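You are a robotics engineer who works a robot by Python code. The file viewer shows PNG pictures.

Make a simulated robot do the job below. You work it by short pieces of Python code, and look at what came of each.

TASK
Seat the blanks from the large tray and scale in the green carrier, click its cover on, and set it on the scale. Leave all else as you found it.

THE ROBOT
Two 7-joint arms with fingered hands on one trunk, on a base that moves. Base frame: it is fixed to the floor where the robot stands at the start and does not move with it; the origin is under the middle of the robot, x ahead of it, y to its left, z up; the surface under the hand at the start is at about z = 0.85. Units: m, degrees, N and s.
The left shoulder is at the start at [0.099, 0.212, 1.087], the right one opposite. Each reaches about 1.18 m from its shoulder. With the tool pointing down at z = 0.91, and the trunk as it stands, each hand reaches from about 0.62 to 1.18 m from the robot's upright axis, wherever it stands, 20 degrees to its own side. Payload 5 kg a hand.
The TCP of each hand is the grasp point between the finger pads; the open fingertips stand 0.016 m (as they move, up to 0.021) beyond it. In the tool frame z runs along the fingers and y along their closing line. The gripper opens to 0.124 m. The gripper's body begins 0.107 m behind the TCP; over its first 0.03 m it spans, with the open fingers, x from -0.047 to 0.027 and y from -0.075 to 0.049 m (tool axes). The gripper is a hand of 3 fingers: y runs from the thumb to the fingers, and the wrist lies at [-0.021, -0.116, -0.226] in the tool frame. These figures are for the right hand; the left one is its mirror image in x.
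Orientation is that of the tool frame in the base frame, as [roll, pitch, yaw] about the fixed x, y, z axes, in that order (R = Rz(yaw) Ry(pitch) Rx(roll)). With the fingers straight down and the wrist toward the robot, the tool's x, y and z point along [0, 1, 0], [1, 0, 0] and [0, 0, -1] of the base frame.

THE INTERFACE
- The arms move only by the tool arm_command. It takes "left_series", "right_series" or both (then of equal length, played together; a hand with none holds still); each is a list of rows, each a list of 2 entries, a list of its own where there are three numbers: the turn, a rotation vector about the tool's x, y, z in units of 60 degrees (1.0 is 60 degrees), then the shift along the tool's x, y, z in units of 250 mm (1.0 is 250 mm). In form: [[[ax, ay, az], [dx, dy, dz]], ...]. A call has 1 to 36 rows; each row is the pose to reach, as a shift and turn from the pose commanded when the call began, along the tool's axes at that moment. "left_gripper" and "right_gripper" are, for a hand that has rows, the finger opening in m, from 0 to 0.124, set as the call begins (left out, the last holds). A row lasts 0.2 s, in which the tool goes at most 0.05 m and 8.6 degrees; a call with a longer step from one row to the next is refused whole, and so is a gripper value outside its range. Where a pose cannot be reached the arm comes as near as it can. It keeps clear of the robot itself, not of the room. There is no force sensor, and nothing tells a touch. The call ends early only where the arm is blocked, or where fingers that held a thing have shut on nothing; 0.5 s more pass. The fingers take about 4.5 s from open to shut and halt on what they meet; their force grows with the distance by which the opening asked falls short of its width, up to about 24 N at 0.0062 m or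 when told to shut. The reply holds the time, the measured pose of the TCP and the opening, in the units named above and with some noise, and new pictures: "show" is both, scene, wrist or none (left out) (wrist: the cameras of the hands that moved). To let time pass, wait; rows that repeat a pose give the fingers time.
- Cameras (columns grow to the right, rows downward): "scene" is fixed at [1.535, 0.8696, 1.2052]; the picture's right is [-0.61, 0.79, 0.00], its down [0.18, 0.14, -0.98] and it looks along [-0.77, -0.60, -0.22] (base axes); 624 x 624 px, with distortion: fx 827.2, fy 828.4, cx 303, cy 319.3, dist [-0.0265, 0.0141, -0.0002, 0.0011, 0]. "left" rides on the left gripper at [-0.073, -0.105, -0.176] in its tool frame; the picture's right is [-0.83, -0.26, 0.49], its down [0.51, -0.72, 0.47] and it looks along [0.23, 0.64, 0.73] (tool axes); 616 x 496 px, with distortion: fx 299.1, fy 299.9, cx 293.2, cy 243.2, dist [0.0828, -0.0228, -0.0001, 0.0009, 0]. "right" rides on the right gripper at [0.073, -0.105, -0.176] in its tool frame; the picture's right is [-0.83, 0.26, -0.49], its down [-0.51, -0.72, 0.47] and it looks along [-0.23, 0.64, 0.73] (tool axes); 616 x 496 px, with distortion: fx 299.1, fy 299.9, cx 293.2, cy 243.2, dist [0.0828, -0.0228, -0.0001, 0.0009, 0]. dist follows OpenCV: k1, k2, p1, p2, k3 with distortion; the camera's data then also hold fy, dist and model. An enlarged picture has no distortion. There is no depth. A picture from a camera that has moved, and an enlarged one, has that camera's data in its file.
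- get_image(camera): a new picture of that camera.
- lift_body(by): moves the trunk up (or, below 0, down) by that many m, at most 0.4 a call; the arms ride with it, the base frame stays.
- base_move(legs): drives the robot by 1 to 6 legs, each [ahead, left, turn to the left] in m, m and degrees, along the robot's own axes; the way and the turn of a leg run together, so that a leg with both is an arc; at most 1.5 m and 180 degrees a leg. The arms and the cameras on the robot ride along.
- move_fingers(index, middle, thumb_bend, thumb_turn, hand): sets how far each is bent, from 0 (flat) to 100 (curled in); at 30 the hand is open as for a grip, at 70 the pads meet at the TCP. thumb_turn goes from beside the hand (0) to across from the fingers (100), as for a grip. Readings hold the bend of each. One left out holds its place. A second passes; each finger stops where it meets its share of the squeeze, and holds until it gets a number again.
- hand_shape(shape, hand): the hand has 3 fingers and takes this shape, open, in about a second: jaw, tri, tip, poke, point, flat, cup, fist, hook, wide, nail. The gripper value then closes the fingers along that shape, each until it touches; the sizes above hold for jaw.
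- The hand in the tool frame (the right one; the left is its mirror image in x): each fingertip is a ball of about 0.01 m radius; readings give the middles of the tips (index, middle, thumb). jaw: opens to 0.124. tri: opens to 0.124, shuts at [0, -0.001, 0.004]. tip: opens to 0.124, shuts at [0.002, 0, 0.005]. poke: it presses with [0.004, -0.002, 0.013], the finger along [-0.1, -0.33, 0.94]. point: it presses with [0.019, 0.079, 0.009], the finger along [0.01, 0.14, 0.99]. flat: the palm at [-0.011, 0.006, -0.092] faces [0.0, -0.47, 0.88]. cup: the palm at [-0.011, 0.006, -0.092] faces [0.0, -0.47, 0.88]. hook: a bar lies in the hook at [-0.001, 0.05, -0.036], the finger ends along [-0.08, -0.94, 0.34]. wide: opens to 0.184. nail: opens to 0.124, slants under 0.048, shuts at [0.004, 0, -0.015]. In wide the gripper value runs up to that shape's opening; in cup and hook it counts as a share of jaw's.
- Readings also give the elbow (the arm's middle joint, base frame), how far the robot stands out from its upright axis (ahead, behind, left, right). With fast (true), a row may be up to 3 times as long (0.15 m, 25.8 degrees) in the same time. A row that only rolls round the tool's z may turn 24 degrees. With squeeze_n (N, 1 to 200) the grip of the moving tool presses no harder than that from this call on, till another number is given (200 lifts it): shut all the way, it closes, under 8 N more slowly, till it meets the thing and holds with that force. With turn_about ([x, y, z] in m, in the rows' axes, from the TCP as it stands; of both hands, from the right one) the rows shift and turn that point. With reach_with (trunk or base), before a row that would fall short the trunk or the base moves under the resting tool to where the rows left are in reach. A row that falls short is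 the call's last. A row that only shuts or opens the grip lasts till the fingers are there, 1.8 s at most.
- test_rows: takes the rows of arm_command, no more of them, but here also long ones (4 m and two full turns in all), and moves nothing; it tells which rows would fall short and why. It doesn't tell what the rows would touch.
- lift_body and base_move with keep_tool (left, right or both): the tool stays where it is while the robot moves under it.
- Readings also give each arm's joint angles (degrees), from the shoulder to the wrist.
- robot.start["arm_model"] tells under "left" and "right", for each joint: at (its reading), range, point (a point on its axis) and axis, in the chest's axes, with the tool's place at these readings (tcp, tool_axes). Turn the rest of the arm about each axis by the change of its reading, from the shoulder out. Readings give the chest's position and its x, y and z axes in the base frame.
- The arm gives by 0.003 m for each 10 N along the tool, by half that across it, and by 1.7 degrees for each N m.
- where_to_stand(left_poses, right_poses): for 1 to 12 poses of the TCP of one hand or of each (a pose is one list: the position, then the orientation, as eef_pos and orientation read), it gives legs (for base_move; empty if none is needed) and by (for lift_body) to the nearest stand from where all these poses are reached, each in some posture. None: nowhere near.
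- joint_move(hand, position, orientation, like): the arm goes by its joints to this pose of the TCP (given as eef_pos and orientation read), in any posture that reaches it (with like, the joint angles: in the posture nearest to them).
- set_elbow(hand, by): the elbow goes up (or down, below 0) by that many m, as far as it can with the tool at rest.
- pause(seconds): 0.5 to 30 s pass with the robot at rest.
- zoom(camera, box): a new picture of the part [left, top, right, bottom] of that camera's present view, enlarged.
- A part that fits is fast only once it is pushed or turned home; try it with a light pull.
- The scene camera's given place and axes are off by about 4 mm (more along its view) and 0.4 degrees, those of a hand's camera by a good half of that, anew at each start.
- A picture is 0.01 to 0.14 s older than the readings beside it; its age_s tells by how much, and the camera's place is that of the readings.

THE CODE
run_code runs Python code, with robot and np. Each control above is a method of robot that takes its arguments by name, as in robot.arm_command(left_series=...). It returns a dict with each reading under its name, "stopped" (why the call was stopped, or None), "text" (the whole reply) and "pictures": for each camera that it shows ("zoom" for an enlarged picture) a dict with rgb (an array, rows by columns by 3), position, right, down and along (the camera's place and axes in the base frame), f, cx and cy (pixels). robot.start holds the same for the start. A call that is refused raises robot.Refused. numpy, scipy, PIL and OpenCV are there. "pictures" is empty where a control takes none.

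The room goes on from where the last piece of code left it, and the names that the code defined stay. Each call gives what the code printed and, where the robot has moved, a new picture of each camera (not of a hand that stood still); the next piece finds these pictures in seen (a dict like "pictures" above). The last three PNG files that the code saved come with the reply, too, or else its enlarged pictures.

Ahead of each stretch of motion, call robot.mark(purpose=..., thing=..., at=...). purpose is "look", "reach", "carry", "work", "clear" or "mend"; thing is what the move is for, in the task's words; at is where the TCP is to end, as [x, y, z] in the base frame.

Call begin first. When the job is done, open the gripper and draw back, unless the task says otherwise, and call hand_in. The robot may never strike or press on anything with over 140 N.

Request:
begin()

```text
The code runs in /workdir/runs/start0.
t: 0.0
left_eef_pos: [0.5649, 0.4662, 0.9815]
left_orientation: [-180.0, 0.0, 90.0]
left_grip_width: 0.1235
left_shape: jaw
left_bend: [30.0, 30.0, 30.0, 97.0]
left_fingertips: [[-0.0089, 0.0714, 0.0042], [0.0161, 0.0715, 0.0054], [0.0004, -0.073, 0.0023]]
left_joint angles: [45.0, 66.9, 24.6, 129.0, 70.8, -98.5, 27.2]
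left_elbow: [0.1603, 0.6561, 0.9215]
right_eef_pos: [0.8285, -0.0605, 0.9972]
right_orientation: [180.0, 0.1, 89.9]
right_grip_width: 0.1236
right_shape: jaw
right_bend: [30.0, 30.0, 30.0, 97.0]
right_fingertips: [[0.0092, 0.0706, 0.0038], [-0.0158, 0.0727, 0.0053], [0.0002, -0.0724, 0.0012]]
right_joint angles: [118.6, 32.3, -63.1, 100.8, -126.0, 95.7, -122.3]
right_elbow: [0.5216, -0.4395, 1.047]
trunk travel left (down, up): [-0.276, 0.288]
robot x, y, heading: [-0.0018, 0.0024, -0.0]
stands out: [0.925, 0.297, 0.75, 0.531]
chest position: [0.0823, -0.0006, 1.0989]
chest axes: [[0.8077, 0.0, -0.5896], [0.0, 1.0, 0.0], [0.5896, 0.0, 0.8077]]
at 0 s; pictures: scene, right, left
```

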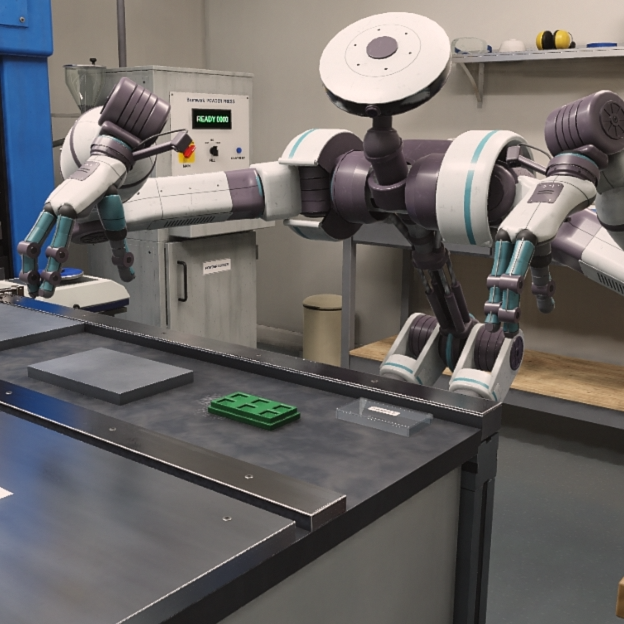

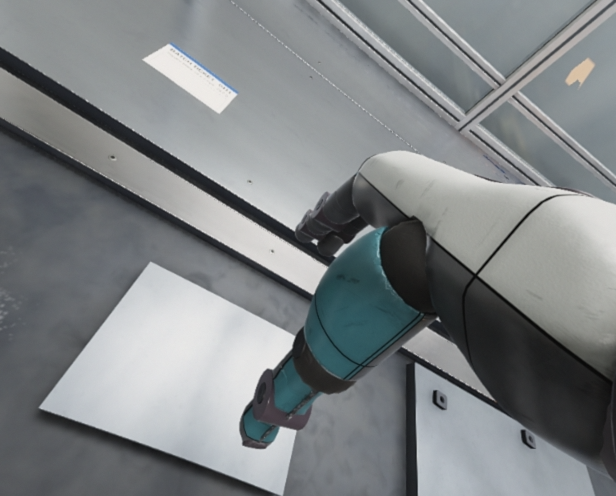

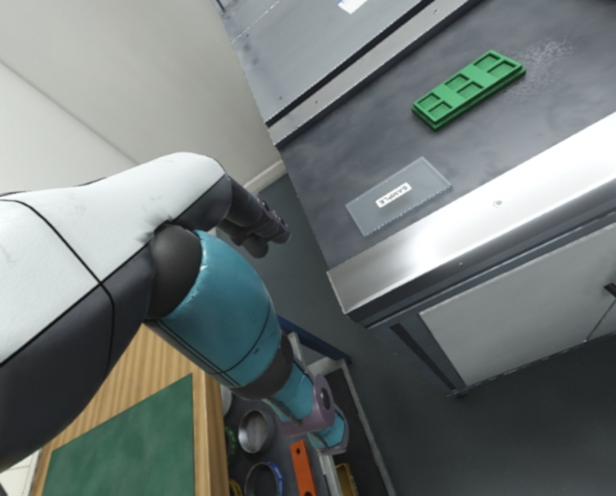

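```python
print(robot.start.keys())
for k,v in robot.start.items():
    if k not in('pictures',): print(k, v)
import PIL.Image as I
for c,p in robot.start['pictures'].items():
    print(c,{k:v for k,v in p.items() if k!='rgb'})
z1=robot.zoom(camera='scene',box=[0,230,160,390])
z2=robot.zoom(camera='scene',box=[190,350,320,480])
z3=robot.zoom(camera='scene',box=[320,350,450,480])
print(z1['text'])
```

```text
dict_keys(['stopped', 'text', 't', 'left_eef_pos', 'left_orientation', 'left_grip_width', 'left_shape', 'left_bend', 'left_fingertips', 'left_joint angles', 'left_elbow', 'right_eef_pos', 'right_orientation', 'right_grip_width', 'right_shape', 'right_bend', 'right_fingertips', 'right_joint angles', 'right_elbow', 'trunk travel left (down, up)', 'robot x, y, heading', 'stands out', 'chest position', 'chest axes', 'pictures', 'arm_model'])
stopped None
text t: 0.0
left_eef_pos: [0.5649, 0.4662, 0.9815]
left_orientation: [-180.0, 0.0, 90.0]
left_grip_width: 0.1235
left_shape: jaw
left_bend: [30.0, 30.0, 30.0, 97.0]
left_fingertips: [[-0.0089, 0.0714, 0.0042], [0.0161, 0.0715, 0.0054], [0.0004, -0.073, 0.0023]]
left_joint angles: [45.0, 66.9, 24.6, 129.0, 70.8, -98.5, 27.2]
left_elbow: [0.1603, 0.6561, 0.9215]
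right_eef_pos: [0.8285, -0.0605, 0.9972]
right_orientation: [180.0, 0.1, 89.9]
right_grip_width: 0.1236
right_shape: jaw
right_bend: [30.0, 30.0, 30.0, 97.0]
right_fingertips: [[0.0092, 0.0706, 0.0038], [-0.0158, 0.0727, 0.0053], [0.0002, -0.0724, 0.0012]]
right_joint angles: [118.6, 32.3, -63.1, 100.8, -126.0, 95.7, -122.3]
right_elbow: [0.5216, -0.4395, 1.047]
trunk travel left (down, up): [-0.276, 0.288]
robot x, y, heading: [-0.0018, 0.0024, -0.0]
stands out: [0.925, 0.297, 0.75, 0.531]
chest position: [0.0823, -0.0006, 1.0989]
chest axes: [[0.8077, 0.0, -0.5896], [0.0, 1.0, 0.0], [0.5896, 0.0, 0.8077]]
t 0.0
left_eef_pos [0.5649, 0.4662, 0.9815]
left_orientation [-180.0, 0.0, 90.0]
left_grip_width 0.1235
left_shape jaw
left_bend [30.0, 30.0, 30.0, 97.0]
left_fingertips [[-0.0089, 0.0714, 0.0042], [0.0161, 0.0715, 0.0054], [0.0004, -0.073, 0.0023]]
left_joint angles [45.0, 66.9, 24.6, 129.0, 70.8, -98.5, 27.2]
left_elbow [0.1603, 0.6561, 0.9215]
right_eef_pos [0.8285, -0.0605, 0.9972]
right_orientation [180.0, 0.1, 89.9]
right_grip_width 0.1236
right_shape jaw
right_bend [30.0, 30.0, 30.0, 97.0]
right_fingertips [[0.0092, 0.0706, 0.0038], [-0.0158, 0.0727, 0.0053], [0.0002, -0.0724, 0.0012]]
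right_joint angles [118.6, 32.3, -63.1, 100.8, -126.0, 95.7, -122.3]
right_elbow [0.5216, -0.4395, 1.047]
trunk travel left (down, up) [-0.276, 0.288]
robot x, y, heading [-0.0018, 0.0024, -0.0]
stands out [0.925, 0.297, 0.75, 0.531]
chest position [0.0823, -0.0006, 1.0989]
chest axes [[0.8077, 0.0, -0.5896], [0.0, 1.0, 0.0], [0.5896, 0.0, 0.8077]]
arm_model {'left': {'at': [45.02, 66.92, 24.61, 128.97, 70.79, -98.47, 27.18], 'range': [[-66.0, 170.0], [-23.0, 147.0], [-147.0, 147.0], [2.0, 144.0], [-164.0, 164.0], [-115.0, 115.0], [-172.0, 172.0]], 'point': [[0.02, 0.1279, 0.0], [0.02, 0.2117, 0.0], [0.0598, 0.3438, -0.0398], [0.166, 0.6577, -0.0998], [0.1983, 0.6232, 0.0382], [0.2327, 0.4876, 0.3039], [0.2853, 0.4876, 0.2879]], 'axis': [[0.0, -1.0, 0.0], [0.7068, 0.0, 0.7074], [-0.2773, -0.9199, 0.2771], [0.886, -0.3564, -0.2966], [-0.1145, 0.4516, -0.8848], [-0.1328, -0.8896, -0.4369], [-0.9569, 0.0002, 0.2904]], 'slides': [False, False, False, False, False, False, False], 'tcp': [0.4592, 0.4662, 0.19], 'tool_axes': [[0.0002, 1.0, -0.0001], [0.8078, -0.0001, 0.5895], [0.5895, -0.0002, -0.8078]]}, 'right': {'at': [118.6, 32.29, -63.11, 100.8, -126.01, 95.7, -122.34], 'range': [[-66.0, 170.0], [-23.0, 147.0], [-147.0, 147.0], [2.0, 144.0], [-164.0, 164.0], [-115.0, 115.0], [-172.0, 172.0]], 'point': [[0.02, -0.128, 0.0], [0.02, -0.2117, 0.0], [0.1265, -0.2884, 0.0581], [0.3823, -0.4402, 0.216], [0.4182, -0.3352, 0.3106], [0.436, -0.0827, 0.4722], [0.4886, -0.0828, 0.4563]], 'axis': [[0.0, -1.0, 0.0], [0.4786, 0.0, -0.878], [0.7422, -0.5342, 0.4046], [-0.639, -0.3824, 0.6674], [0.0592, 0.8407, 0.5383], [-0.2446, 0.535, -0.8087], [0.9571, -0.0001, -0.2896]], 'slides': [False, False, False, False, False, False, False], 'tcp': [0.6626, -0.0614, 0.3585], 'tool_axes': [[0.0001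, 1.0, 0.0], [0.8073, -0.0001, 0.5901], [0.5901, -0.0001, -0.8073]]}}
scene {'position': array([1.535 , 0.8696, 1.2052]), 'right': array([-0.6125,  0.7905,  0.    ]), 'down': array([ 0.1752,  0.1357, -0.9751]), 'along': array([-0.7708, -0.5972, -0.2216]), 'f': 827.2, 'cx': 303.0, 'cy': 319.3, 'fy': 828.4, 'dist': array([-0.0265,  0.0141, -0.0002,  0.0011,  0.    ]), 'model': 'radial', 'age_s': 0.067}
right {'position': array([0.7247, 0.012 , 1.174 ]), 'right': array([ 0.263 , -0.8288,  0.4939]), 'down': array([-0.7208, -0.509 , -0.4704]), 'along': array([ 0.6413, -0.2323, -0.7313]), 'f': 299.1, 'cx': 293.2, 'cy': 243.2, 'fy': 299.9, 'dist': array([ 0.0828, -0.0228, -0.0001,  0.0009,  0.    ]), 'model': 'radial', 'age_s': 0.039}
left {'position': array([0.4594, 0.3928, 1.157 ]), 'right': array([-0.2607, -0.8308, -0.4917]), 'down': array([-0.7224,  0.5058, -0.4716]), 'along': array([ 0.6404,  0.2322, -0.7321]), 'f': 299.1, 'cx': 293.2, 'cy': 243.2, 'fy': 299.9, 'dist': array([ 0.0828, -0.0228, -0.0001,  0.0009,  0.    ]), 'model': 'radial', 'age_s': 0.046}
3.87 times; it has an f, cx and cy of its own
at 0 s; pictures: 002_zoom.png, 003_zoom.png, 004_zoom.png
```

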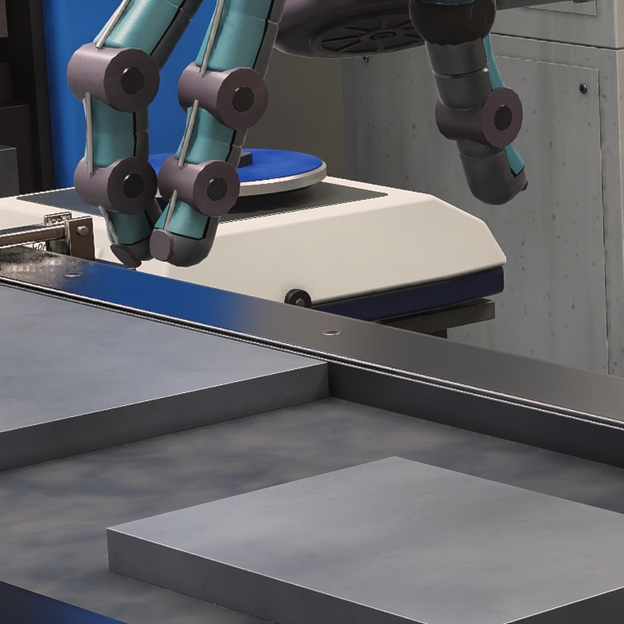

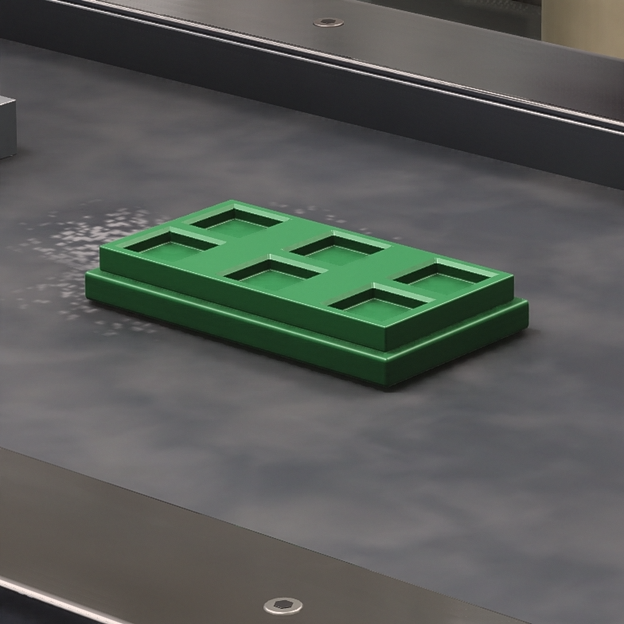

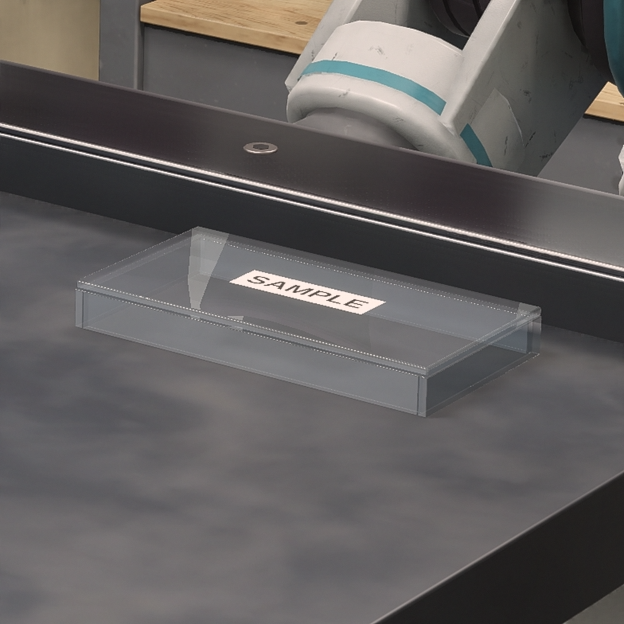

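```python
z4=robot.zoom(camera='right',box=[390,340,616,496])
z5=robot.zoom(camera='left',box=[400,20,540,140])
z6=robot.zoom(camera='left',box=[335,140,465,250])
for z in (z1,z4,z5,z6):
    print({k:v for k,v in z['pictures']['zoom'].items() if k!='rgb'})
```

```text
{'position': array([1.535 , 0.8696, 1.2052]), 'right': array([-0.6125,  0.7905,  0.    ]), 'down': array([ 0.1752,  0.1357, -0.9751]), 'along': array([-0.7708, -0.5972, -0.2216]), 'f': 3201.0, 'cx': 1177.9, 'cy': 347.9, 'age_s': 0.067}
{'position': array([0.7247, 0.012 , 1.174 ]), 'right': array([ 0.263 , -0.8288,  0.4939]), 'down': array([-0.7208, -0.509 , -0.4704]), 'along': array([ 0.6413, -0.2323, -0.7313]), 'f': 875.1, 'cx': -269.4, 'cy': -225.6, 'age_s': 0.039}
{'position': array([0.4594, 0.3928, 1.157 ]), 'right': array([-0.2607, -0.8308, -0.4917]), 'down': array([-0.7224,  0.5058, -0.4716]), 'along': array([ 0.6404,  0.2322, -0.7321]), 'f': 1299.8, 'cx': -424.6, 'cy': 926.5, 'age_s': 0.046}
{'position': array([0.4594, 0.3928, 1.157 ]), 'right': array([-0.2607, -0.8308, -0.4917]), 'down': array([-0.7224,  0.5058, -0.4716]), 'along': array([ 0.6404,  0.2322, -0.7321]), 'f': 1378.8, 'cx': -173.3, 'cy': 469.2, 'age_s': 0.046}
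at 0 s; pictures: 005_zoom.png, 006_zoom.png, 007_zoom.png
```

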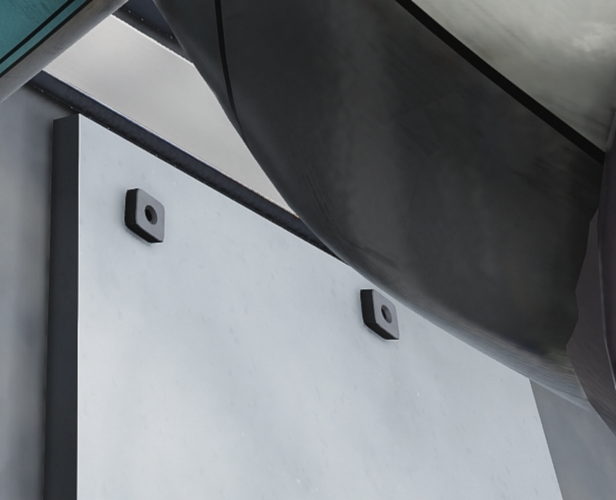

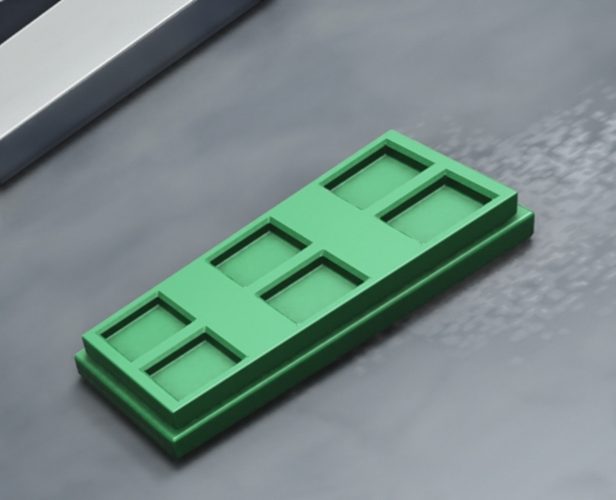

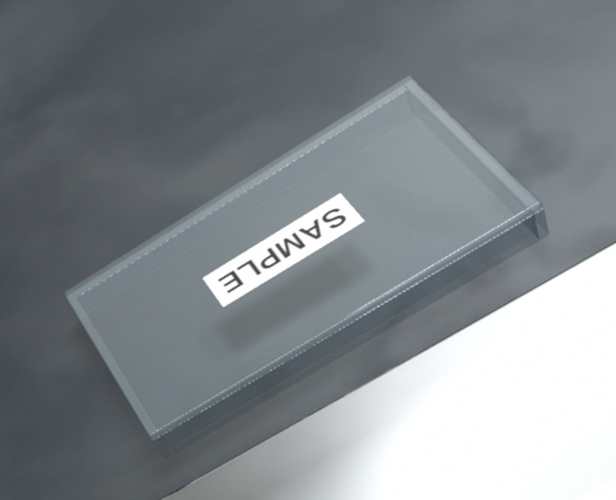

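```python
z7=robot.zoom(camera='scene',box=[0,240,104,344])
z8=robot.zoom(camera='right',box=[130,30,250,126])
z9=robot.zoom(camera='scene',box=[0,200,260,460])
```

```text
at 0 s; pictures: 008_zoom.png, 009_zoom.png, 010_zoom.png
```

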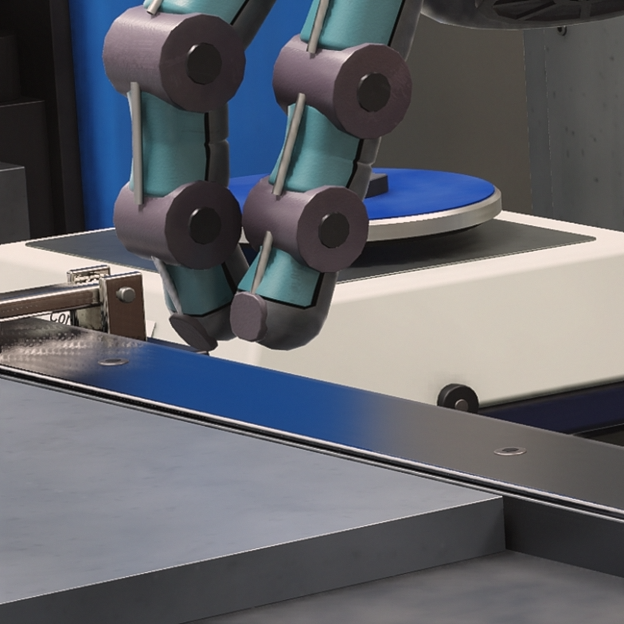

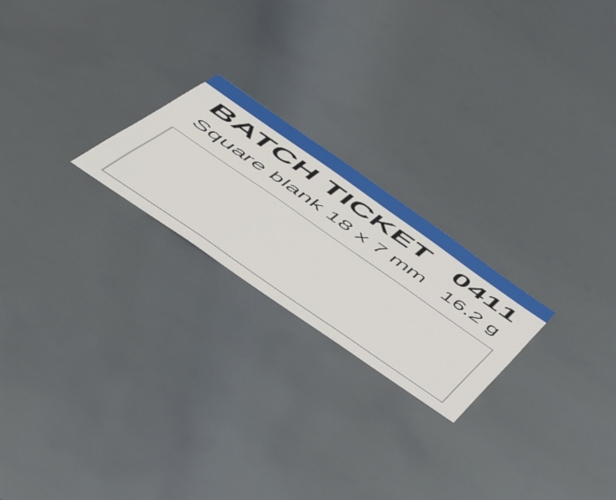

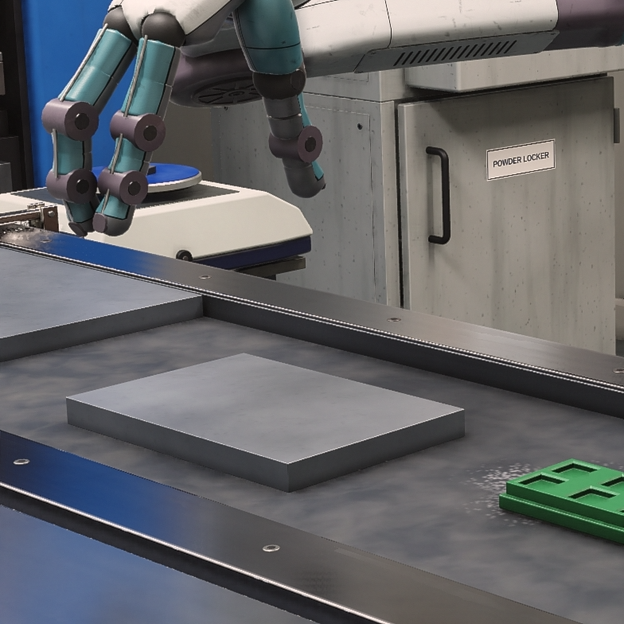

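```python
import cv2
from scipy.spatial.transform import Rotation as Rot
np.set_printoptions(precision=4,suppress=True)
def cam(z):
    if 'pictures' in z:
        return list(z['pictures'].values())[0]
    return z
def ray(p,u,v):
    p=cam(p)
    f=p['f'];fy=p.get('fy',f)
    if 'dist' in p:
        K=np.array([[f,0,p['cx']],[0,fy,p['cy']],[0,0,1]])
        x,y=cv2.undistortPointsIter(np.array([[[u,v]]],float),K,np.array(p['dist']),None,None,(3,50,1e-9))[0,0]
    else:
        x=(u-p['cx'])/f;y=(v-p['cy'])/fy
    d=np.array(p['along'])+x*np.array(p['right'])+y*np.array(p['down'])
    return np.array(p['position']),d/np.linalg.norm(d)
def onz(p,u,v,z):
    o,d=ray(p,u,v);return o+d*(z-o[2])/d[2]
def tri(*rs):
    A=np.zeros((3,3));b=np.zeros(3)
    for o,d in rs:
        M=np.eye(3)-np.outer(d,d);A+=M;b+=M@o
    X=np.linalg.solve(A,b)
    return X,[float(np.linalg.norm(np.cross(X-o,d))) for o,d in rs]
def proj(p,X):
    p=cam(p);X=np.atleast_2d(X)-np.array(p['position'])
    c=np.stack([X@np.array(p['right']),X@np.array(p['down']),X@np.array(p['along'])],1)
    f=p['f'];fy=p.get('fy',f)
    K=np.array([[f,0,p['cx']],[0,fy,p['cy']],[0,0,1]])
    return cv2.projectPoints(c,np.zeros(3),np.zeros(3),K,np.array(p.get('dist',np.zeros(5)),float))[0][:,0]
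S0=robot.start['pictures']
# carrier top corners
sc={'farR':(100,247),'farL':(386,326),'nearL':(514,275),'nearR':(233,200)}
lf={'farR':(391,130),'farL':(83,338),'nearL':(173,413),'nearR':(517,192)}
for k in sc: print(k,tri(ray(z2,*sc[k]),ray(z5,*lf[k])))
print('base')
for a,b in [((386,358),(175,440)),((528,300),(534,213)),((386,388),(178,460))]: print(tri(ray(z2,*a),ray(z5,*b)))
print('cover')
sc={'farR':(77,281),'farL':(425,369),'nearL':(541,307),'nearR':(195,227)}
lf={'farR':(410,76),'farL':(66,293),'nearL':(153,435),'nearR':(542,205)}
for k in sc: print(k,tri(ray(z3,*sc[k]),ray(z6,*lf[k])))
print('small tray')
for a,b in [((288,463),(150,262)),((465,409),(39,408))]: print(tri(ray(z9,*a),ray(S0['right'],*b)))
```

```text
farR (array([0.8129, 0.1621, 0.8689]), [0.0009177159622953175, 0.000917715962295276])
farL (array([0.8125, 0.2611, 0.8682]), [0.0011114382296465617, 0.0011114382296464915])
nearL (array([0.7614, 0.2614, 0.8683]), [0.0006003137464015455, 0.0006003137464015302])
nearR (array([0.7611, 0.1625, 0.8692]), [0.00059217271768631, 0.0005921727176862746])
base
(array([0.7857, 0.2467, 0.8429]), [0.009539852861208566, 0.0095398528612085])
(array([0.7212, 0.2062, 0.8666]), [0.0341495922627842, 0.03414959226278416])
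(array([0.7857, 0.2469, 0.8347]), [0.009704824540182245, 0.009704824540182247])
cover
farR (array([0.7269, 0.2967, 0.8648]), [0.0005656016190395206, 0.0005656016190395867])
farL (array([0.7258, 0.4014, 0.8639]), [0.00047487667579949595, 0.0004748766757994031])
nearL (array([0.6681, 0.401 , 0.8642]), [0.000179003081137487, 0.00017900308113729746])
nearR (array([0.6697, 0.2957, 0.8646]), [0.0006943633469665841, 0.0006943633469666966])
small tray
(array([0.8684, 0.0504, 0.8725]), [0.00010233309836933426, 0.00010233309836922917])
(array([0.7355, 0.0505, 0.8722]), [0.001443498495752494, 0.0014434984957524973])
at 0 s; pictures: none, as the robot has not moved
```

```python
for z in (0.865,0.87,0.872):
    print(z,'blanks',onz(z4,151,214,z+.007),onz(z4,386,314,z+.007),'corner',onz(z4,78,114,z),'edge',onz(z4,78,495,z),'far edge',onz(z4,530,385,z),onz(z4,556,495,z),'near corner',onz(z7,503,496,z))
print('small tray', [onz(z9,*a,0.872) for a in [(66,397),(244,353),(465,409),(288,463)]])
print('bottom', [onz(z9,*a,0.85) for a in [(68,423),(465,436),(289,492)]])
print('carrier base', [onz(z2,*a,0.85) for a in [(86,297),(386,388),(528,326)]])
print('cover base', [onz(z3,*a,0.85) for a in [(77,327),(425,417),(541,353)]])
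print('large tray bottom', onz(z7,505,549,0.85))
o,d=ray(z7,370,183)
for t in np.arange(1.3,2.1,.1): print(t,o+d*t)
```

```text
0.865 blanks [ 0.8924 -0.3544  0.872 ] [ 0.9073 -0.5289  0.872 ] corner [ 0.9253 -0.3147  0.865 ] edge [ 0.7757 -0.3164  0.865 ] far edge [ 0.917  -0.6709  0.865 ] [ 0.8647 -0.6664  0.865 ] near corner [ 0.6204 -0.3453  0.865 ]
0.87 blanks [ 0.8896 -0.3484  0.877 ] [ 0.9042 -0.52    0.877 ] corner [ 0.9221 -0.3094  0.87  ] edge [ 0.7748 -0.3111  0.87  ] far edge [ 0.9139 -0.6599  0.87  ] [ 0.8625 -0.6554  0.87  ] near corner [ 0.6338 -0.3275  0.87  ]
0.872 blanks [ 0.8885 -0.3459  0.879 ] [ 0.903  -0.5164  0.879 ] corner [ 0.9208 -0.3073  0.872 ] edge [ 0.7745 -0.3089  0.872 ] far edge [ 0.9127 -0.6555  0.872 ] [ 0.8616 -0.651   0.872 ] near corner [ 0.6392 -0.3203  0.872 ]
small tray [array([ 0.8647, -0.1604,  0.872 ]), array([ 0.7301, -0.159 ,  0.872 ]), array([0.7339, 0.0509, 0.872 ]), array([0.8675, 0.0491, 0.872 ])]
bottom [array([ 0.8543, -0.1764,  0.85  ]), array([0.7224, 0.0384, 0.85  ]), array([0.8574, 0.0364, 0.85  ])]
carrier base [array([0.8041, 0.1469, 0.85  ]), array([0.8079, 0.256 , 0.85  ]), array([0.7491, 0.2559, 0.85  ])]
cover base [array([0.7215, 0.2925, 0.85  ]), array([0.7224, 0.3993, 0.85  ]), array([0.6639, 0.3994, 0.85  ])]
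large tray bottom [ 0.625  -0.3398  0.85  ]
1.3 [ 0.7853 -0.1726  1.0011]
1.4000000000000001 [ 0.7276 -0.2528  0.9854]
1.5000000000000002 [ 0.6699 -0.333   0.9697]
1.6000000000000003 [ 0.6123 -0.4132  0.954 ]
1.7000000000000004 [ 0.5546 -0.4933  0.9383]
1.8000000000000005 [ 0.4969 -0.5735  0.9226]
1.9000000000000006 [ 0.4392 -0.6537  0.9069]
2.000000000000001 [ 0.3816 -0.7338  0.8912]
at 0 s; pictures: none, as the robot has not moved
```

```python
def rect(p,cx,cy,z,half,res=0.0002,halfy=None,grid=0.01):
    # top view: image up = +x, image left = +y
    p=cam(p);hy=halfy or half
    n=int(round(2*half/res));m=int(round(2*hy/res))
    xs=cx+half-(np.arange(n)+.5)*res; ys=cy+hy-(np.arange(m)+.5)*res
    X,Y=np.meshgrid(xs,ys,indexing='ij')
    P=np.stack([X.ravel(),Y.ravel(),np.full(X.size,z)],1)-np.array(p['position'])
    a=P@np.array(p['along']);x=P@np.array(p['right'])/a;y=P@np.array(p['down'])/a
    if 'dist' in p:
        k1,k2,p1,p2,k3=p['dist'];r2=x*x+y*y;s=1+k1*r2+k2*r2*r2
        bad=r2>2.6
        x,y=x*s+2*p1*x*y+p2*(r2+2*x*x),y*s+p1*(r2+2*y*y)+2*p2*x*y
        x[bad]=99
    x[a<=0]=99
    u=(x*p['f']+p['cx']).reshape(n,m).astype('f4');v=(y*p.get('fy',p['f'])+p['cy']).reshape(n,m).astype('f4')
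    im=cv2.remap(np.ascontiguousarray(p['rgb']).astype('u1'),u,v,cv2.INTER_CUBIC)
    if grid:
        for gx in np.arange(np.ceil((cx-half)/grid),(cx+half)/grid)*grid:
            r=int(round((cx+half-gx)/res-.5));cv2.line(im,(0,r),(8,r),(255,255,0),1);cv2.putText(im,'%.3f'%gx,(10,r+4),0,.35,(255,255,0),1)
        for gy in np.arange(np.ceil((cy-hy)/grid),(cy+hy)/grid)*grid:
            c=int(round((cy+hy-gy)/res-.5));cv2.line(im,(c,0),(c,8),(255,255,0),1);cv2.putText(im,'%.3f'%gy,(c-16,20),0,.35,(255,255,0),1)
    return im
def save(im,n): I.fromarray(im).save(n)
zc=robot.zoom(camera='scene',box=[202,360,306,464])
save(rect(z5,0.787,0.212,0.8685,0.04,0.00015,0.07),'r1.png')
save(rect(zc,0.787,0.212,0.8685,0.04,0.00015,0.07),'r2.png')
save(cv2.resize(cam(zc)['rgb'][160:460],None,fx=2,fy=2,interpolation=cv2.INTER_CUBIC),'r3.png')
```

```text
at 0 s; pictures: r1.png, r2.png, r3.png
```

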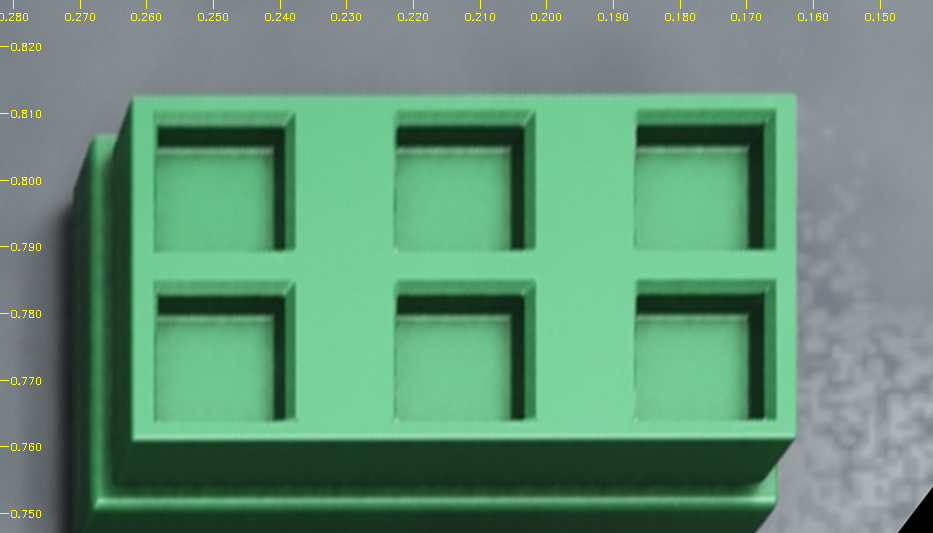

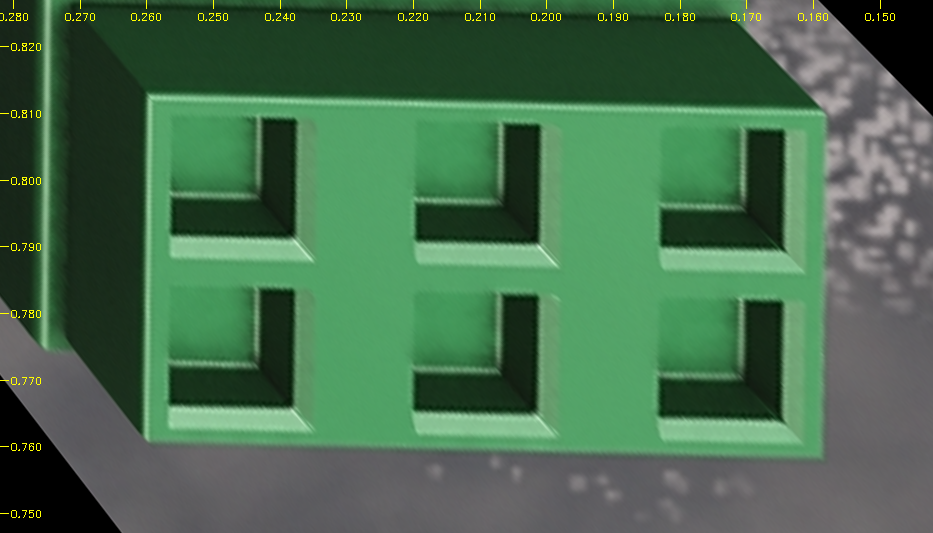

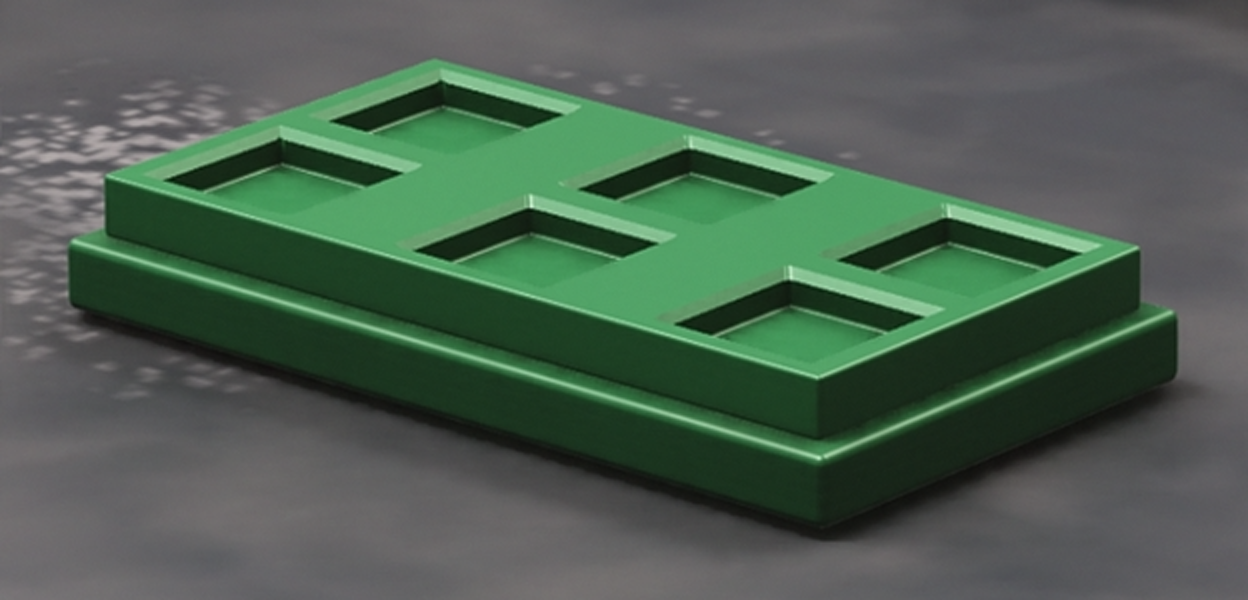

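```python
za=robot.zoom(camera='right',box=[395,360,498,443])
zb=robot.zoom(camera='right',box=[480,400,583,483])
save(np.hstack([rect(za,0.8885,-0.346,0.879,0.025,0.0001),rect(zb,0.903,-0.516,0.879,0.025,0.0001)]),'r1.png')
save(rect(S0['right'],0.85,-0.3,0.872,0.3,0.001,0.5,grid=0.1),'r2.png')
save(rect(S0['scene'],0.7,-0.1,0.872,0.4,0.001,0.6,grid=0.1),'r3.png')
```

```text
at 0 s; pictures: r1.png, r2.png, r3.png
```

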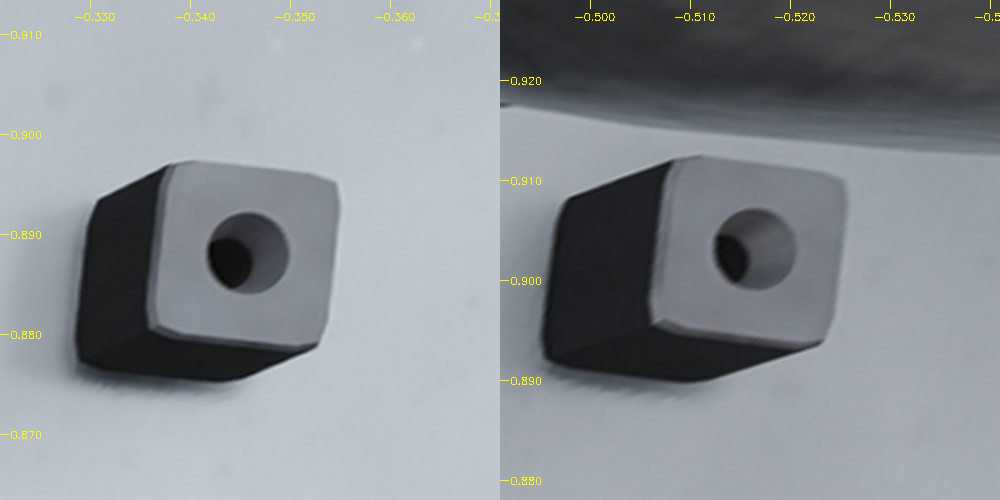

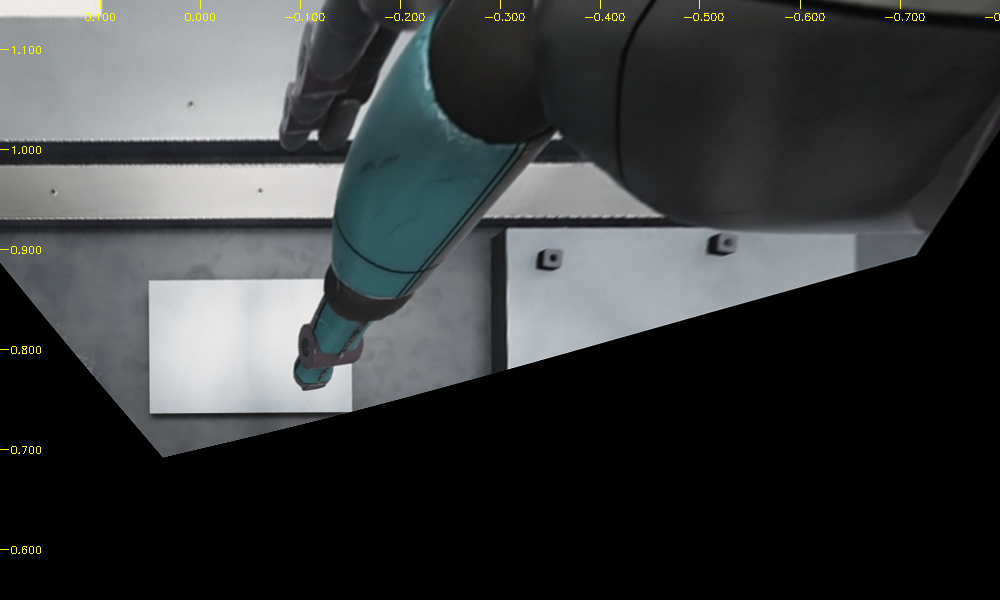

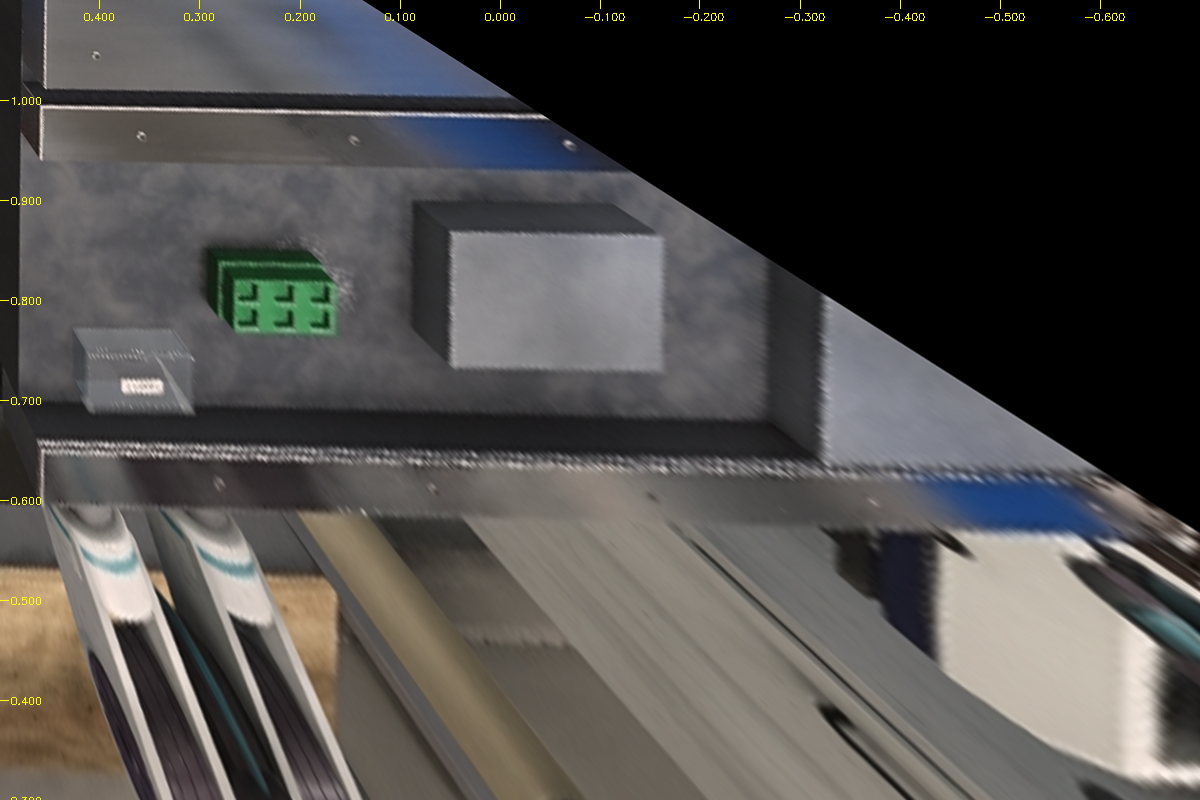

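```python
def RM(yaw,roll=180,pitch=0): return Rot.from_euler('xyz',[roll,pitch,yaw],degrees=True)
cmd={'right':[np.array(robot.start['right_eef_pos']),RM(90)],'left':[np.array(robot.start['left_eef_pos']),RM(90)]}
last=robot.start
def rows_of(h,poses):
    p0,R0=cmd[h]
    return [[list(map(float,np.degrees((R0.inv()*R).as_rotvec())/60)),list(map(float,R0.inv().apply(np.array(p)-p0)/.25))] for p,R in poses]
def path(h,pts,R1=None,step=0.04,astep=7.0,rspan=(0,1),round_=0.04,nmin=2,ease=True):
    # smooth path from commanded pose through via points (corners rounded)
    p0,R0=cmd[h];R1=R0 if R1 is None else R1
    P=[p0]+[np.array(p,float) for p in pts]
    D=[P[0]]
    for i in range(1,len(P)-1):
        a,b,c=P[i-1],P[i],P[i+1]
        la,lc=np.linalg.norm(b-a),np.linalg.norm(c-b)
        s=b+(a-b)/la*min(round_,la*.5);e=b+(c-b)/lc*min(round_,lc*.5)
        for t in np.linspace(0,1,12): D.append((1-t)**2*s+2*t*(1-t)*b+t*t*e)
    D.append(P[-1]);D=np.array(D)
    L=np.r_[0,np.cumsum(np.linalg.norm(np.diff(D,axis=0),axis=1))]
    rv=(R0.inv()*R1).as_rotvec()
    for n in range(nmin,200):
        t=np.arange(n+1)/n
        if ease:
            a=min(.5,2.5/n)
            s=np.where(t<a,t*t/(2*a),np.where(t>1-a,1-a-(1-t)**2/(2*a),t-a/2))/(1-a)
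        else: s=t
        Q=np.stack([np.interp(s*L[-1],L,D[:,k]) for k in range(3)],1) if L[-1]>1e-9 else np.tile(P[-1],(n+1,1))
        r=np.clip((s-rspan[0])/(rspan[1]-rspan[0]),0,1)
        if np.linalg.norm(np.diff(Q,axis=0),axis=1).max()<=step+1e-9 and np.diff(r).max()*np.degrees(np.linalg.norm(rv))<=astep: break
    return [(Q[i],R0*Rot.from_rotvec(rv*r[i])) for i in range(1,n+1)]
log=[]
def rep(r,h):
    print('t',r['t'],'stopped',r['stopped'],'| pos',r[h+'_eef_pos'],'cmd',cmd[h][0],'ori',r[h+'_orientation'],'w',r[h+'_grip_width'])
    print('  tips',r[h+'_fingertips'],'bend',r[h+'_bend'],'\n  q',r[h+'_joint angles'],'elbow',r[h+'_elbow'],'chest',r['chest position'],'base',r['robot x, y, heading'])
def run(h,poses,grip=None,**kw):
    global last
    a={h+'_series':rows_of(h,poses)}
    if grip is not None: a[h+'_gripper']=grip
    r=robot.arm_command(**a,**kw);last=r
    if r['stopped'] is None: cmd[h]=[np.array(poses[-1][0],float),poses[-1][1]]
    else:
        print(r['text']);cmd[h]=[np.array(r[h+'_eef_pos']),Rot.from_euler('xyz',r[h+'_orientation'],degrees=True)]
    log.append((h,cmd[h][0].copy(),cmd[h][1],r));rep(r,h);return r
def test(h,poses): 
    r=robot.test_rows(**{h+'_series':rows_of(h,poses)});print(r['text']);return r
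ps=path('right',[(0.8885,-0.35,0.925)],RM(83));print(len(ps))
test('right',ps+[((0.8885,-0.35,0.868),RM(83)),((0.8885,-0.35,0.92),RM(83)),((0.8,0.25,0.92),RM(90)),((0.8,0.25,0.865),RM(90))])
test('right',[((0.7,-0.4,1.0),RM(70)),((0.5,-0.57,1.0),RM(45)),((0.5,-0.57,0.92),RM(45))])
test('right',[((0.7,-0.4,1.0),RM(90)),((0.5,-0.57,1.0),RM(90)),((0.5,-0.57,0.92),RM(90))])
test('right',[((0.8,0.1,0.95),RM(135)),((0.8,0.25,0.92),RM(180)),((0.8,0.25,0.865),RM(180))])
```

```text
11
every row is in reach
right fingertips at the last pose, as now bent (base frame): [[0.872, 0.258, 0.861], [0.873, 0.233, 0.86], [0.729, 0.249, 0.863]]
every row is in reach
right fingertips at the last pose, as now bent (base frame): [[0.557, -0.615, 0.916], [0.54, -0.633, 0.915], [0.45, -0.52, 0.918]]
every row is in reach
right fingertips at the last pose, as now bent (base frame): [[0.572, -0.562, 0.916], [0.573, -0.587, 0.915], [0.429, -0.571, 0.918]]
right hand would fall short: row 2, 3 (row 2: joint 7 at its end (1 is at the shoulder); short by 0.1 m and 29.0 degrees; another posture of the arm reaches the last pose; with reach_with the robot looks for a place from which the rows are in reach)
right fingertips at the last pose, as now bent (base frame): [[0.792, 0.32, 0.861], [0.817, 0.321, 0.86], [0.801, 0.177, 0.863]]
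at 0 s; pictures: scene
```

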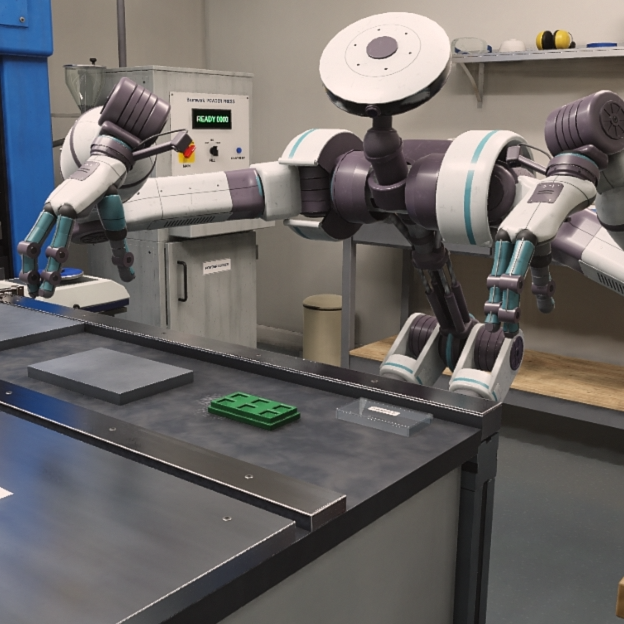

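```python
AM=robot.start['arm_model']
def fk(h,q,r=None):
    r=r or last;m=AM[h];R=np.eye(3);t=np.zeros(3);pts=[];axs=[]
    for i in range(7):
        p=np.array(m['point'][i]);a=np.array(m['axis'][i]);a=a/np.linalg.norm(a)
        pts.append(R@p+t);axs.append(R@a)
        Ri=Rot.from_rotvec(a*np.radians(q[i]-m['at'][i])).as_matrix()
        t=R@(p-Ri@p)+t;R=R@Ri
    C=np.array(r['chest axes']).T;c=np.array(r['chest position'])
    return C@(R@np.array(m['tcp'])+t)+c, C@R@np.array(m['tool_axes']).T, np.array(pts)@C.T+c, np.array(axs)@C.T
def sim(h,poses,q=None,every=2):
    q=np.array(q if q is not None else last[h+'_joint angles'],float)
    for k,(p,Rt) in enumerate(poses):
        for it in range(30):
            P,R,pts,axs=fk(h,q)
            e=np.r_[np.array(p)-P,Rot.from_matrix(Rt.as_matrix()@R.T).as_rotvec()]
            J=np.vstack([np.cross(axs,P-pts).T,axs.T])
            q+=np.degrees(np.linalg.pinv(J)@e*.4)
        if k%every==0 or k==len(poses)-1: print(np.array(p),'elbow',pts[3],'q',q.round(0))
    return q
print(fk('right',last['right_joint angles'])[:3])
q1=sim('right',ps+[((0.8885,-0.35,0.868),RM(83))])
sim('right',path('right',[(0.903,-0.52,0.93),(0.903,-0.52,0.868)],RM(83)),every=4)
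for z in (0.84,0.85,0.86): print('shelf corner',onz(z1,494,303,z),onz(z1,380,322,z))
print('scale bottom',onz(z1,503,290,0.86),onz(z1,365,320,0.86))
zs=robot.zoom(camera='scene',box=[0,0,312,312])
```

```text
(array([ 0.8289, -0.0621,  0.9979]), array([[ 0.0008,  1.    ,  0.0006],
       [ 1.    , -0.0008,  0.0005],
       [ 0.0005,  0.0006, -1.    ]]), array([[ 0.0985, -0.1286,  1.0871],
       [ 0.0985, -0.2123,  1.0871],
       [ 0.2187, -0.289 ,  1.0712],
       [ 0.5184, -0.4409,  1.048 ],
       [ 0.6032, -0.3359,  1.1032],
       [ 0.7129, -0.0834,  1.2233],
       [ 0.746 , -0.0835,  1.1794]]))
[ 0.8299 -0.0673  0.9955] elbow [ 0.5163 -0.4444  1.0466] q [ 118.   33.  -63.  101. -126.   95. -123.]
[ 0.8409 -0.1201  0.9823] elbow [ 0.4951 -0.4777  1.0387] q [ 117.   37.  -62.  101. -126.   93. -125.]
[ 0.855  -0.1882  0.9653] elbow [ 0.4666 -0.5146  1.0307] q [ 115.   43.  -62.  100. -125.   89. -129.]
[ 0.8691 -0.2563  0.9484] elbow [ 0.4391 -0.5444  1.0252] q [ 113.   48.  -61.   97. -125.   85. -133.]
[ 0.8829 -0.3228  0.9318] elbow [ 0.4153 -0.5665  1.0216] q [ 111.   51.  -60.   94. -124.   81. -137.]
[ 0.8885 -0.35    0.925 ] elbow [ 0.4069 -0.5736  1.0206] q [ 111.   53.  -60.   92. -124.   80. -139.]
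[ 0.8885 -0.35    0.868 ] elbow [ 0.3979 -0.5767  0.9992] q [ 107.   53.  -61.   93. -126.   75. -138.]
[ 0.8297 -0.068   0.9961] elbow [ 0.516  -0.445   1.0469] q [ 118.   33.  -63.  101. -126.   95. -123.]
[ 0.8514 -0.2019  0.9765] elbow [ 0.4596 -0.5237  1.0351] q [ 115.   44.  -61.  100. -124.   89. -131.]
[ 0.8759 -0.3528  0.9544] elbow [ 0.4009 -0.5804  1.0308] q [ 112.   54.  -58.   93. -121.   81. -143.]
[ 0.9002 -0.5028  0.9289] elbow [ 0.3679 -0.6051  1.0302] q [ 110.   59.  -57.   80. -116.   73. -157.]
[ 0.903 -0.52   0.868] elbow [ 0.3579 -0.6086  1.0108] q [ 106.   59.  -58.   79. -117.   68. -156.]
shelf corner [ 0.4067 -0.4793  0.84  ] [ 0.4763 -0.4895  0.84  ]
shelf corner [ 0.4376 -0.4424  0.85  ] [ 0.5053 -0.4523  0.85  ]
shelf corner [ 0.4685 -0.4055  0.86  ] [ 0.5343 -0.4151  0.86  ]
scale bottom [ 0.4436 -0.4274  0.86  ] [ 0.5359 -0.4249  0.86  ]
at 0 s; pictures: 019_zoom.png
```

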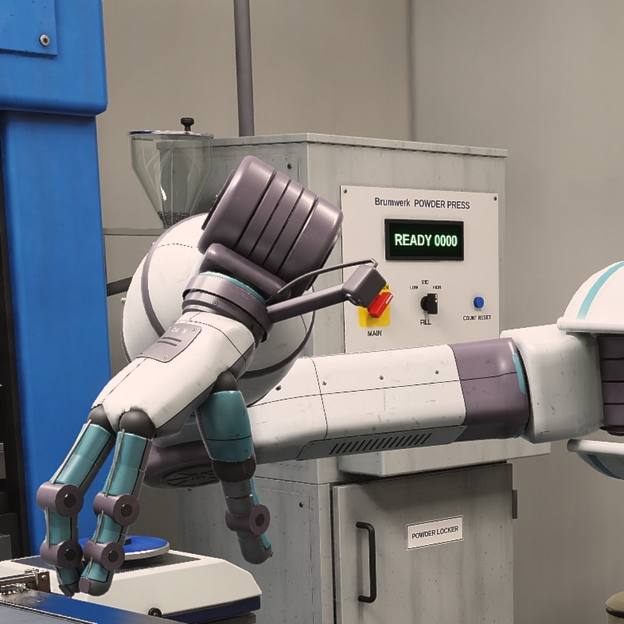

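```python
def raise_el(h,q,by):
    q=np.array(q,float);P0,R0,pts,_=fk(h,q);zt=pts[3][2]+by
    for it in range(200):
        P,R,pts,axs=fk(h,q)
        Je=np.cross(axs,pts[3]-pts)[:,2];Je[3:]=0
        e=np.r_[P0-P,Rot.from_matrix(R0@R.T).as_rotvec(),zt-pts[3][2]]
        J=np.vstack([np.cross(axs,P-pts).T,axs.T,Je])
        q+=np.degrees(np.linalg.pinv(J)@e*.1)
    return q
q=raise_el('right',last['right_joint angles'],0.07);print(q)
q1=sim('right',ps+[((0.8885,-0.35,0.868),RM(83))],q,every=3)
sim('right',path('right',[(0.903,-0.52,0.93),(0.903,-0.52,0.868)],RM(83)),q,every=4)
sim('right',path('right',[(0.8,0.25,0.93),(0.8,0.25,0.868)],RM(90)),q,every=4)
sim('right',path('right',[(0.52,-0.54,1.0),(0.52,-0.54,0.92)],RM(70)),q,every=4)
```

```text
[ 129.3848   35.4926  -77.7479  100.7988 -118.1228   87.0322 -116.8784]
[ 0.8299 -0.0673  0.9955] elbow [ 0.5052 -0.4649  1.1165] q [ 129.   36.  -78.  101. -118.   87. -117.]
[ 0.8479 -0.1542  0.9738] elbow [ 0.4702 -0.5152  1.1015] q [ 127.   43.  -78.  101. -118.   83. -122.]
[ 0.8691 -0.2563  0.9484] elbow [ 0.4295 -0.5595  1.0874] q [ 125.   51.  -78.   97. -118.   78. -128.]
[ 0.8871 -0.3432  0.9267] elbow [ 0.4007 -0.5847  1.0783] q [ 123.   55.  -78.   93. -117.   73. -134.]
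[ 0.8885 -0.35    0.868 ] elbow [ 0.3948 -0.5884  1.0571] q [ 119.   56.  -79.   93. -120.   68. -133.]
[ 0.8297 -0.068   0.9961] elbow [ 0.5048 -0.4655  1.1167] q [ 129.   36.  -78.  101. -118.   87. -117.]
[ 0.8514 -0.2019  0.9765] elbow [ 0.4478 -0.5409  1.0997] q [ 127.   47.  -77.  100. -117.   81. -126.]
[ 0.8759 -0.3528  0.9544] elbow [ 0.39   -0.5932  1.0869] q [ 124.   57.  -76.   93. -114.   74. -139.]
[ 0.9002 -0.5028  0.9289] elbow [ 0.3588 -0.6151  1.078 ] q [ 122.   61.  -76.   80. -110.   67. -154.]
[ 0.903 -0.52   0.868] elbow [ 0.3532 -0.6178  1.0588] q [ 118.   62.  -77.   79. -111.   61. -153.]
[ 0.8278 -0.0529  0.9956] elbow [ 0.5109 -0.4553  1.1176] q [ 129.   35.  -78.  101. -118.   87. -116.]
[0.8154 0.082  0.9664] elbow [ 0.5569 -0.3513  1.113 ] q [ 129.   21.  -81.   96. -122.   90. -107.]
[0.8016 0.2329 0.9301] elbow [ 0.5779 -0.215   1.1027] q [ 128.    5.  -83.   85. -126.   90. -102.]
[0.8   0.25  0.868] elbow [ 0.5777 -0.2008  1.0704] q [ 124.    3.  -86.   84. -129.   87.  -99.]
[ 0.8243 -0.067   0.9972] elbow [ 0.5041 -0.4666  1.1175] q [ 129.   36.  -78.  102. -118.   87. -117.]
[ 0.7504 -0.1819  0.9979] elbow [ 0.4212 -0.5664  1.1112] q [ 129.   52.  -76.  116. -116.   89. -115.]
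[ 0.6671 -0.3113  0.9987] elbow [ 0.2895 -0.652   1.1049] q [ 128.   71.  -73.  126. -112.   88. -117.]
[ 0.5838 -0.4408  0.9994] elbow [ 0.1286 -0.6909  1.0995] q [ 128.   90.  -72.  131. -107.   84. -126.]
[ 0.52   -0.54    0.9508] elbow [-0.002  -0.6813  1.0949] q [ 126.  106.  -77.  132. -108.   74. -133.]
[ 0.52 -0.54  0.92] elbow [-0.0064 -0.6803  1.0959] q [ 125.  107.  -80.  132. -111.   71. -131.]
at 0 s; pictures: none, as the robot has not moved
```

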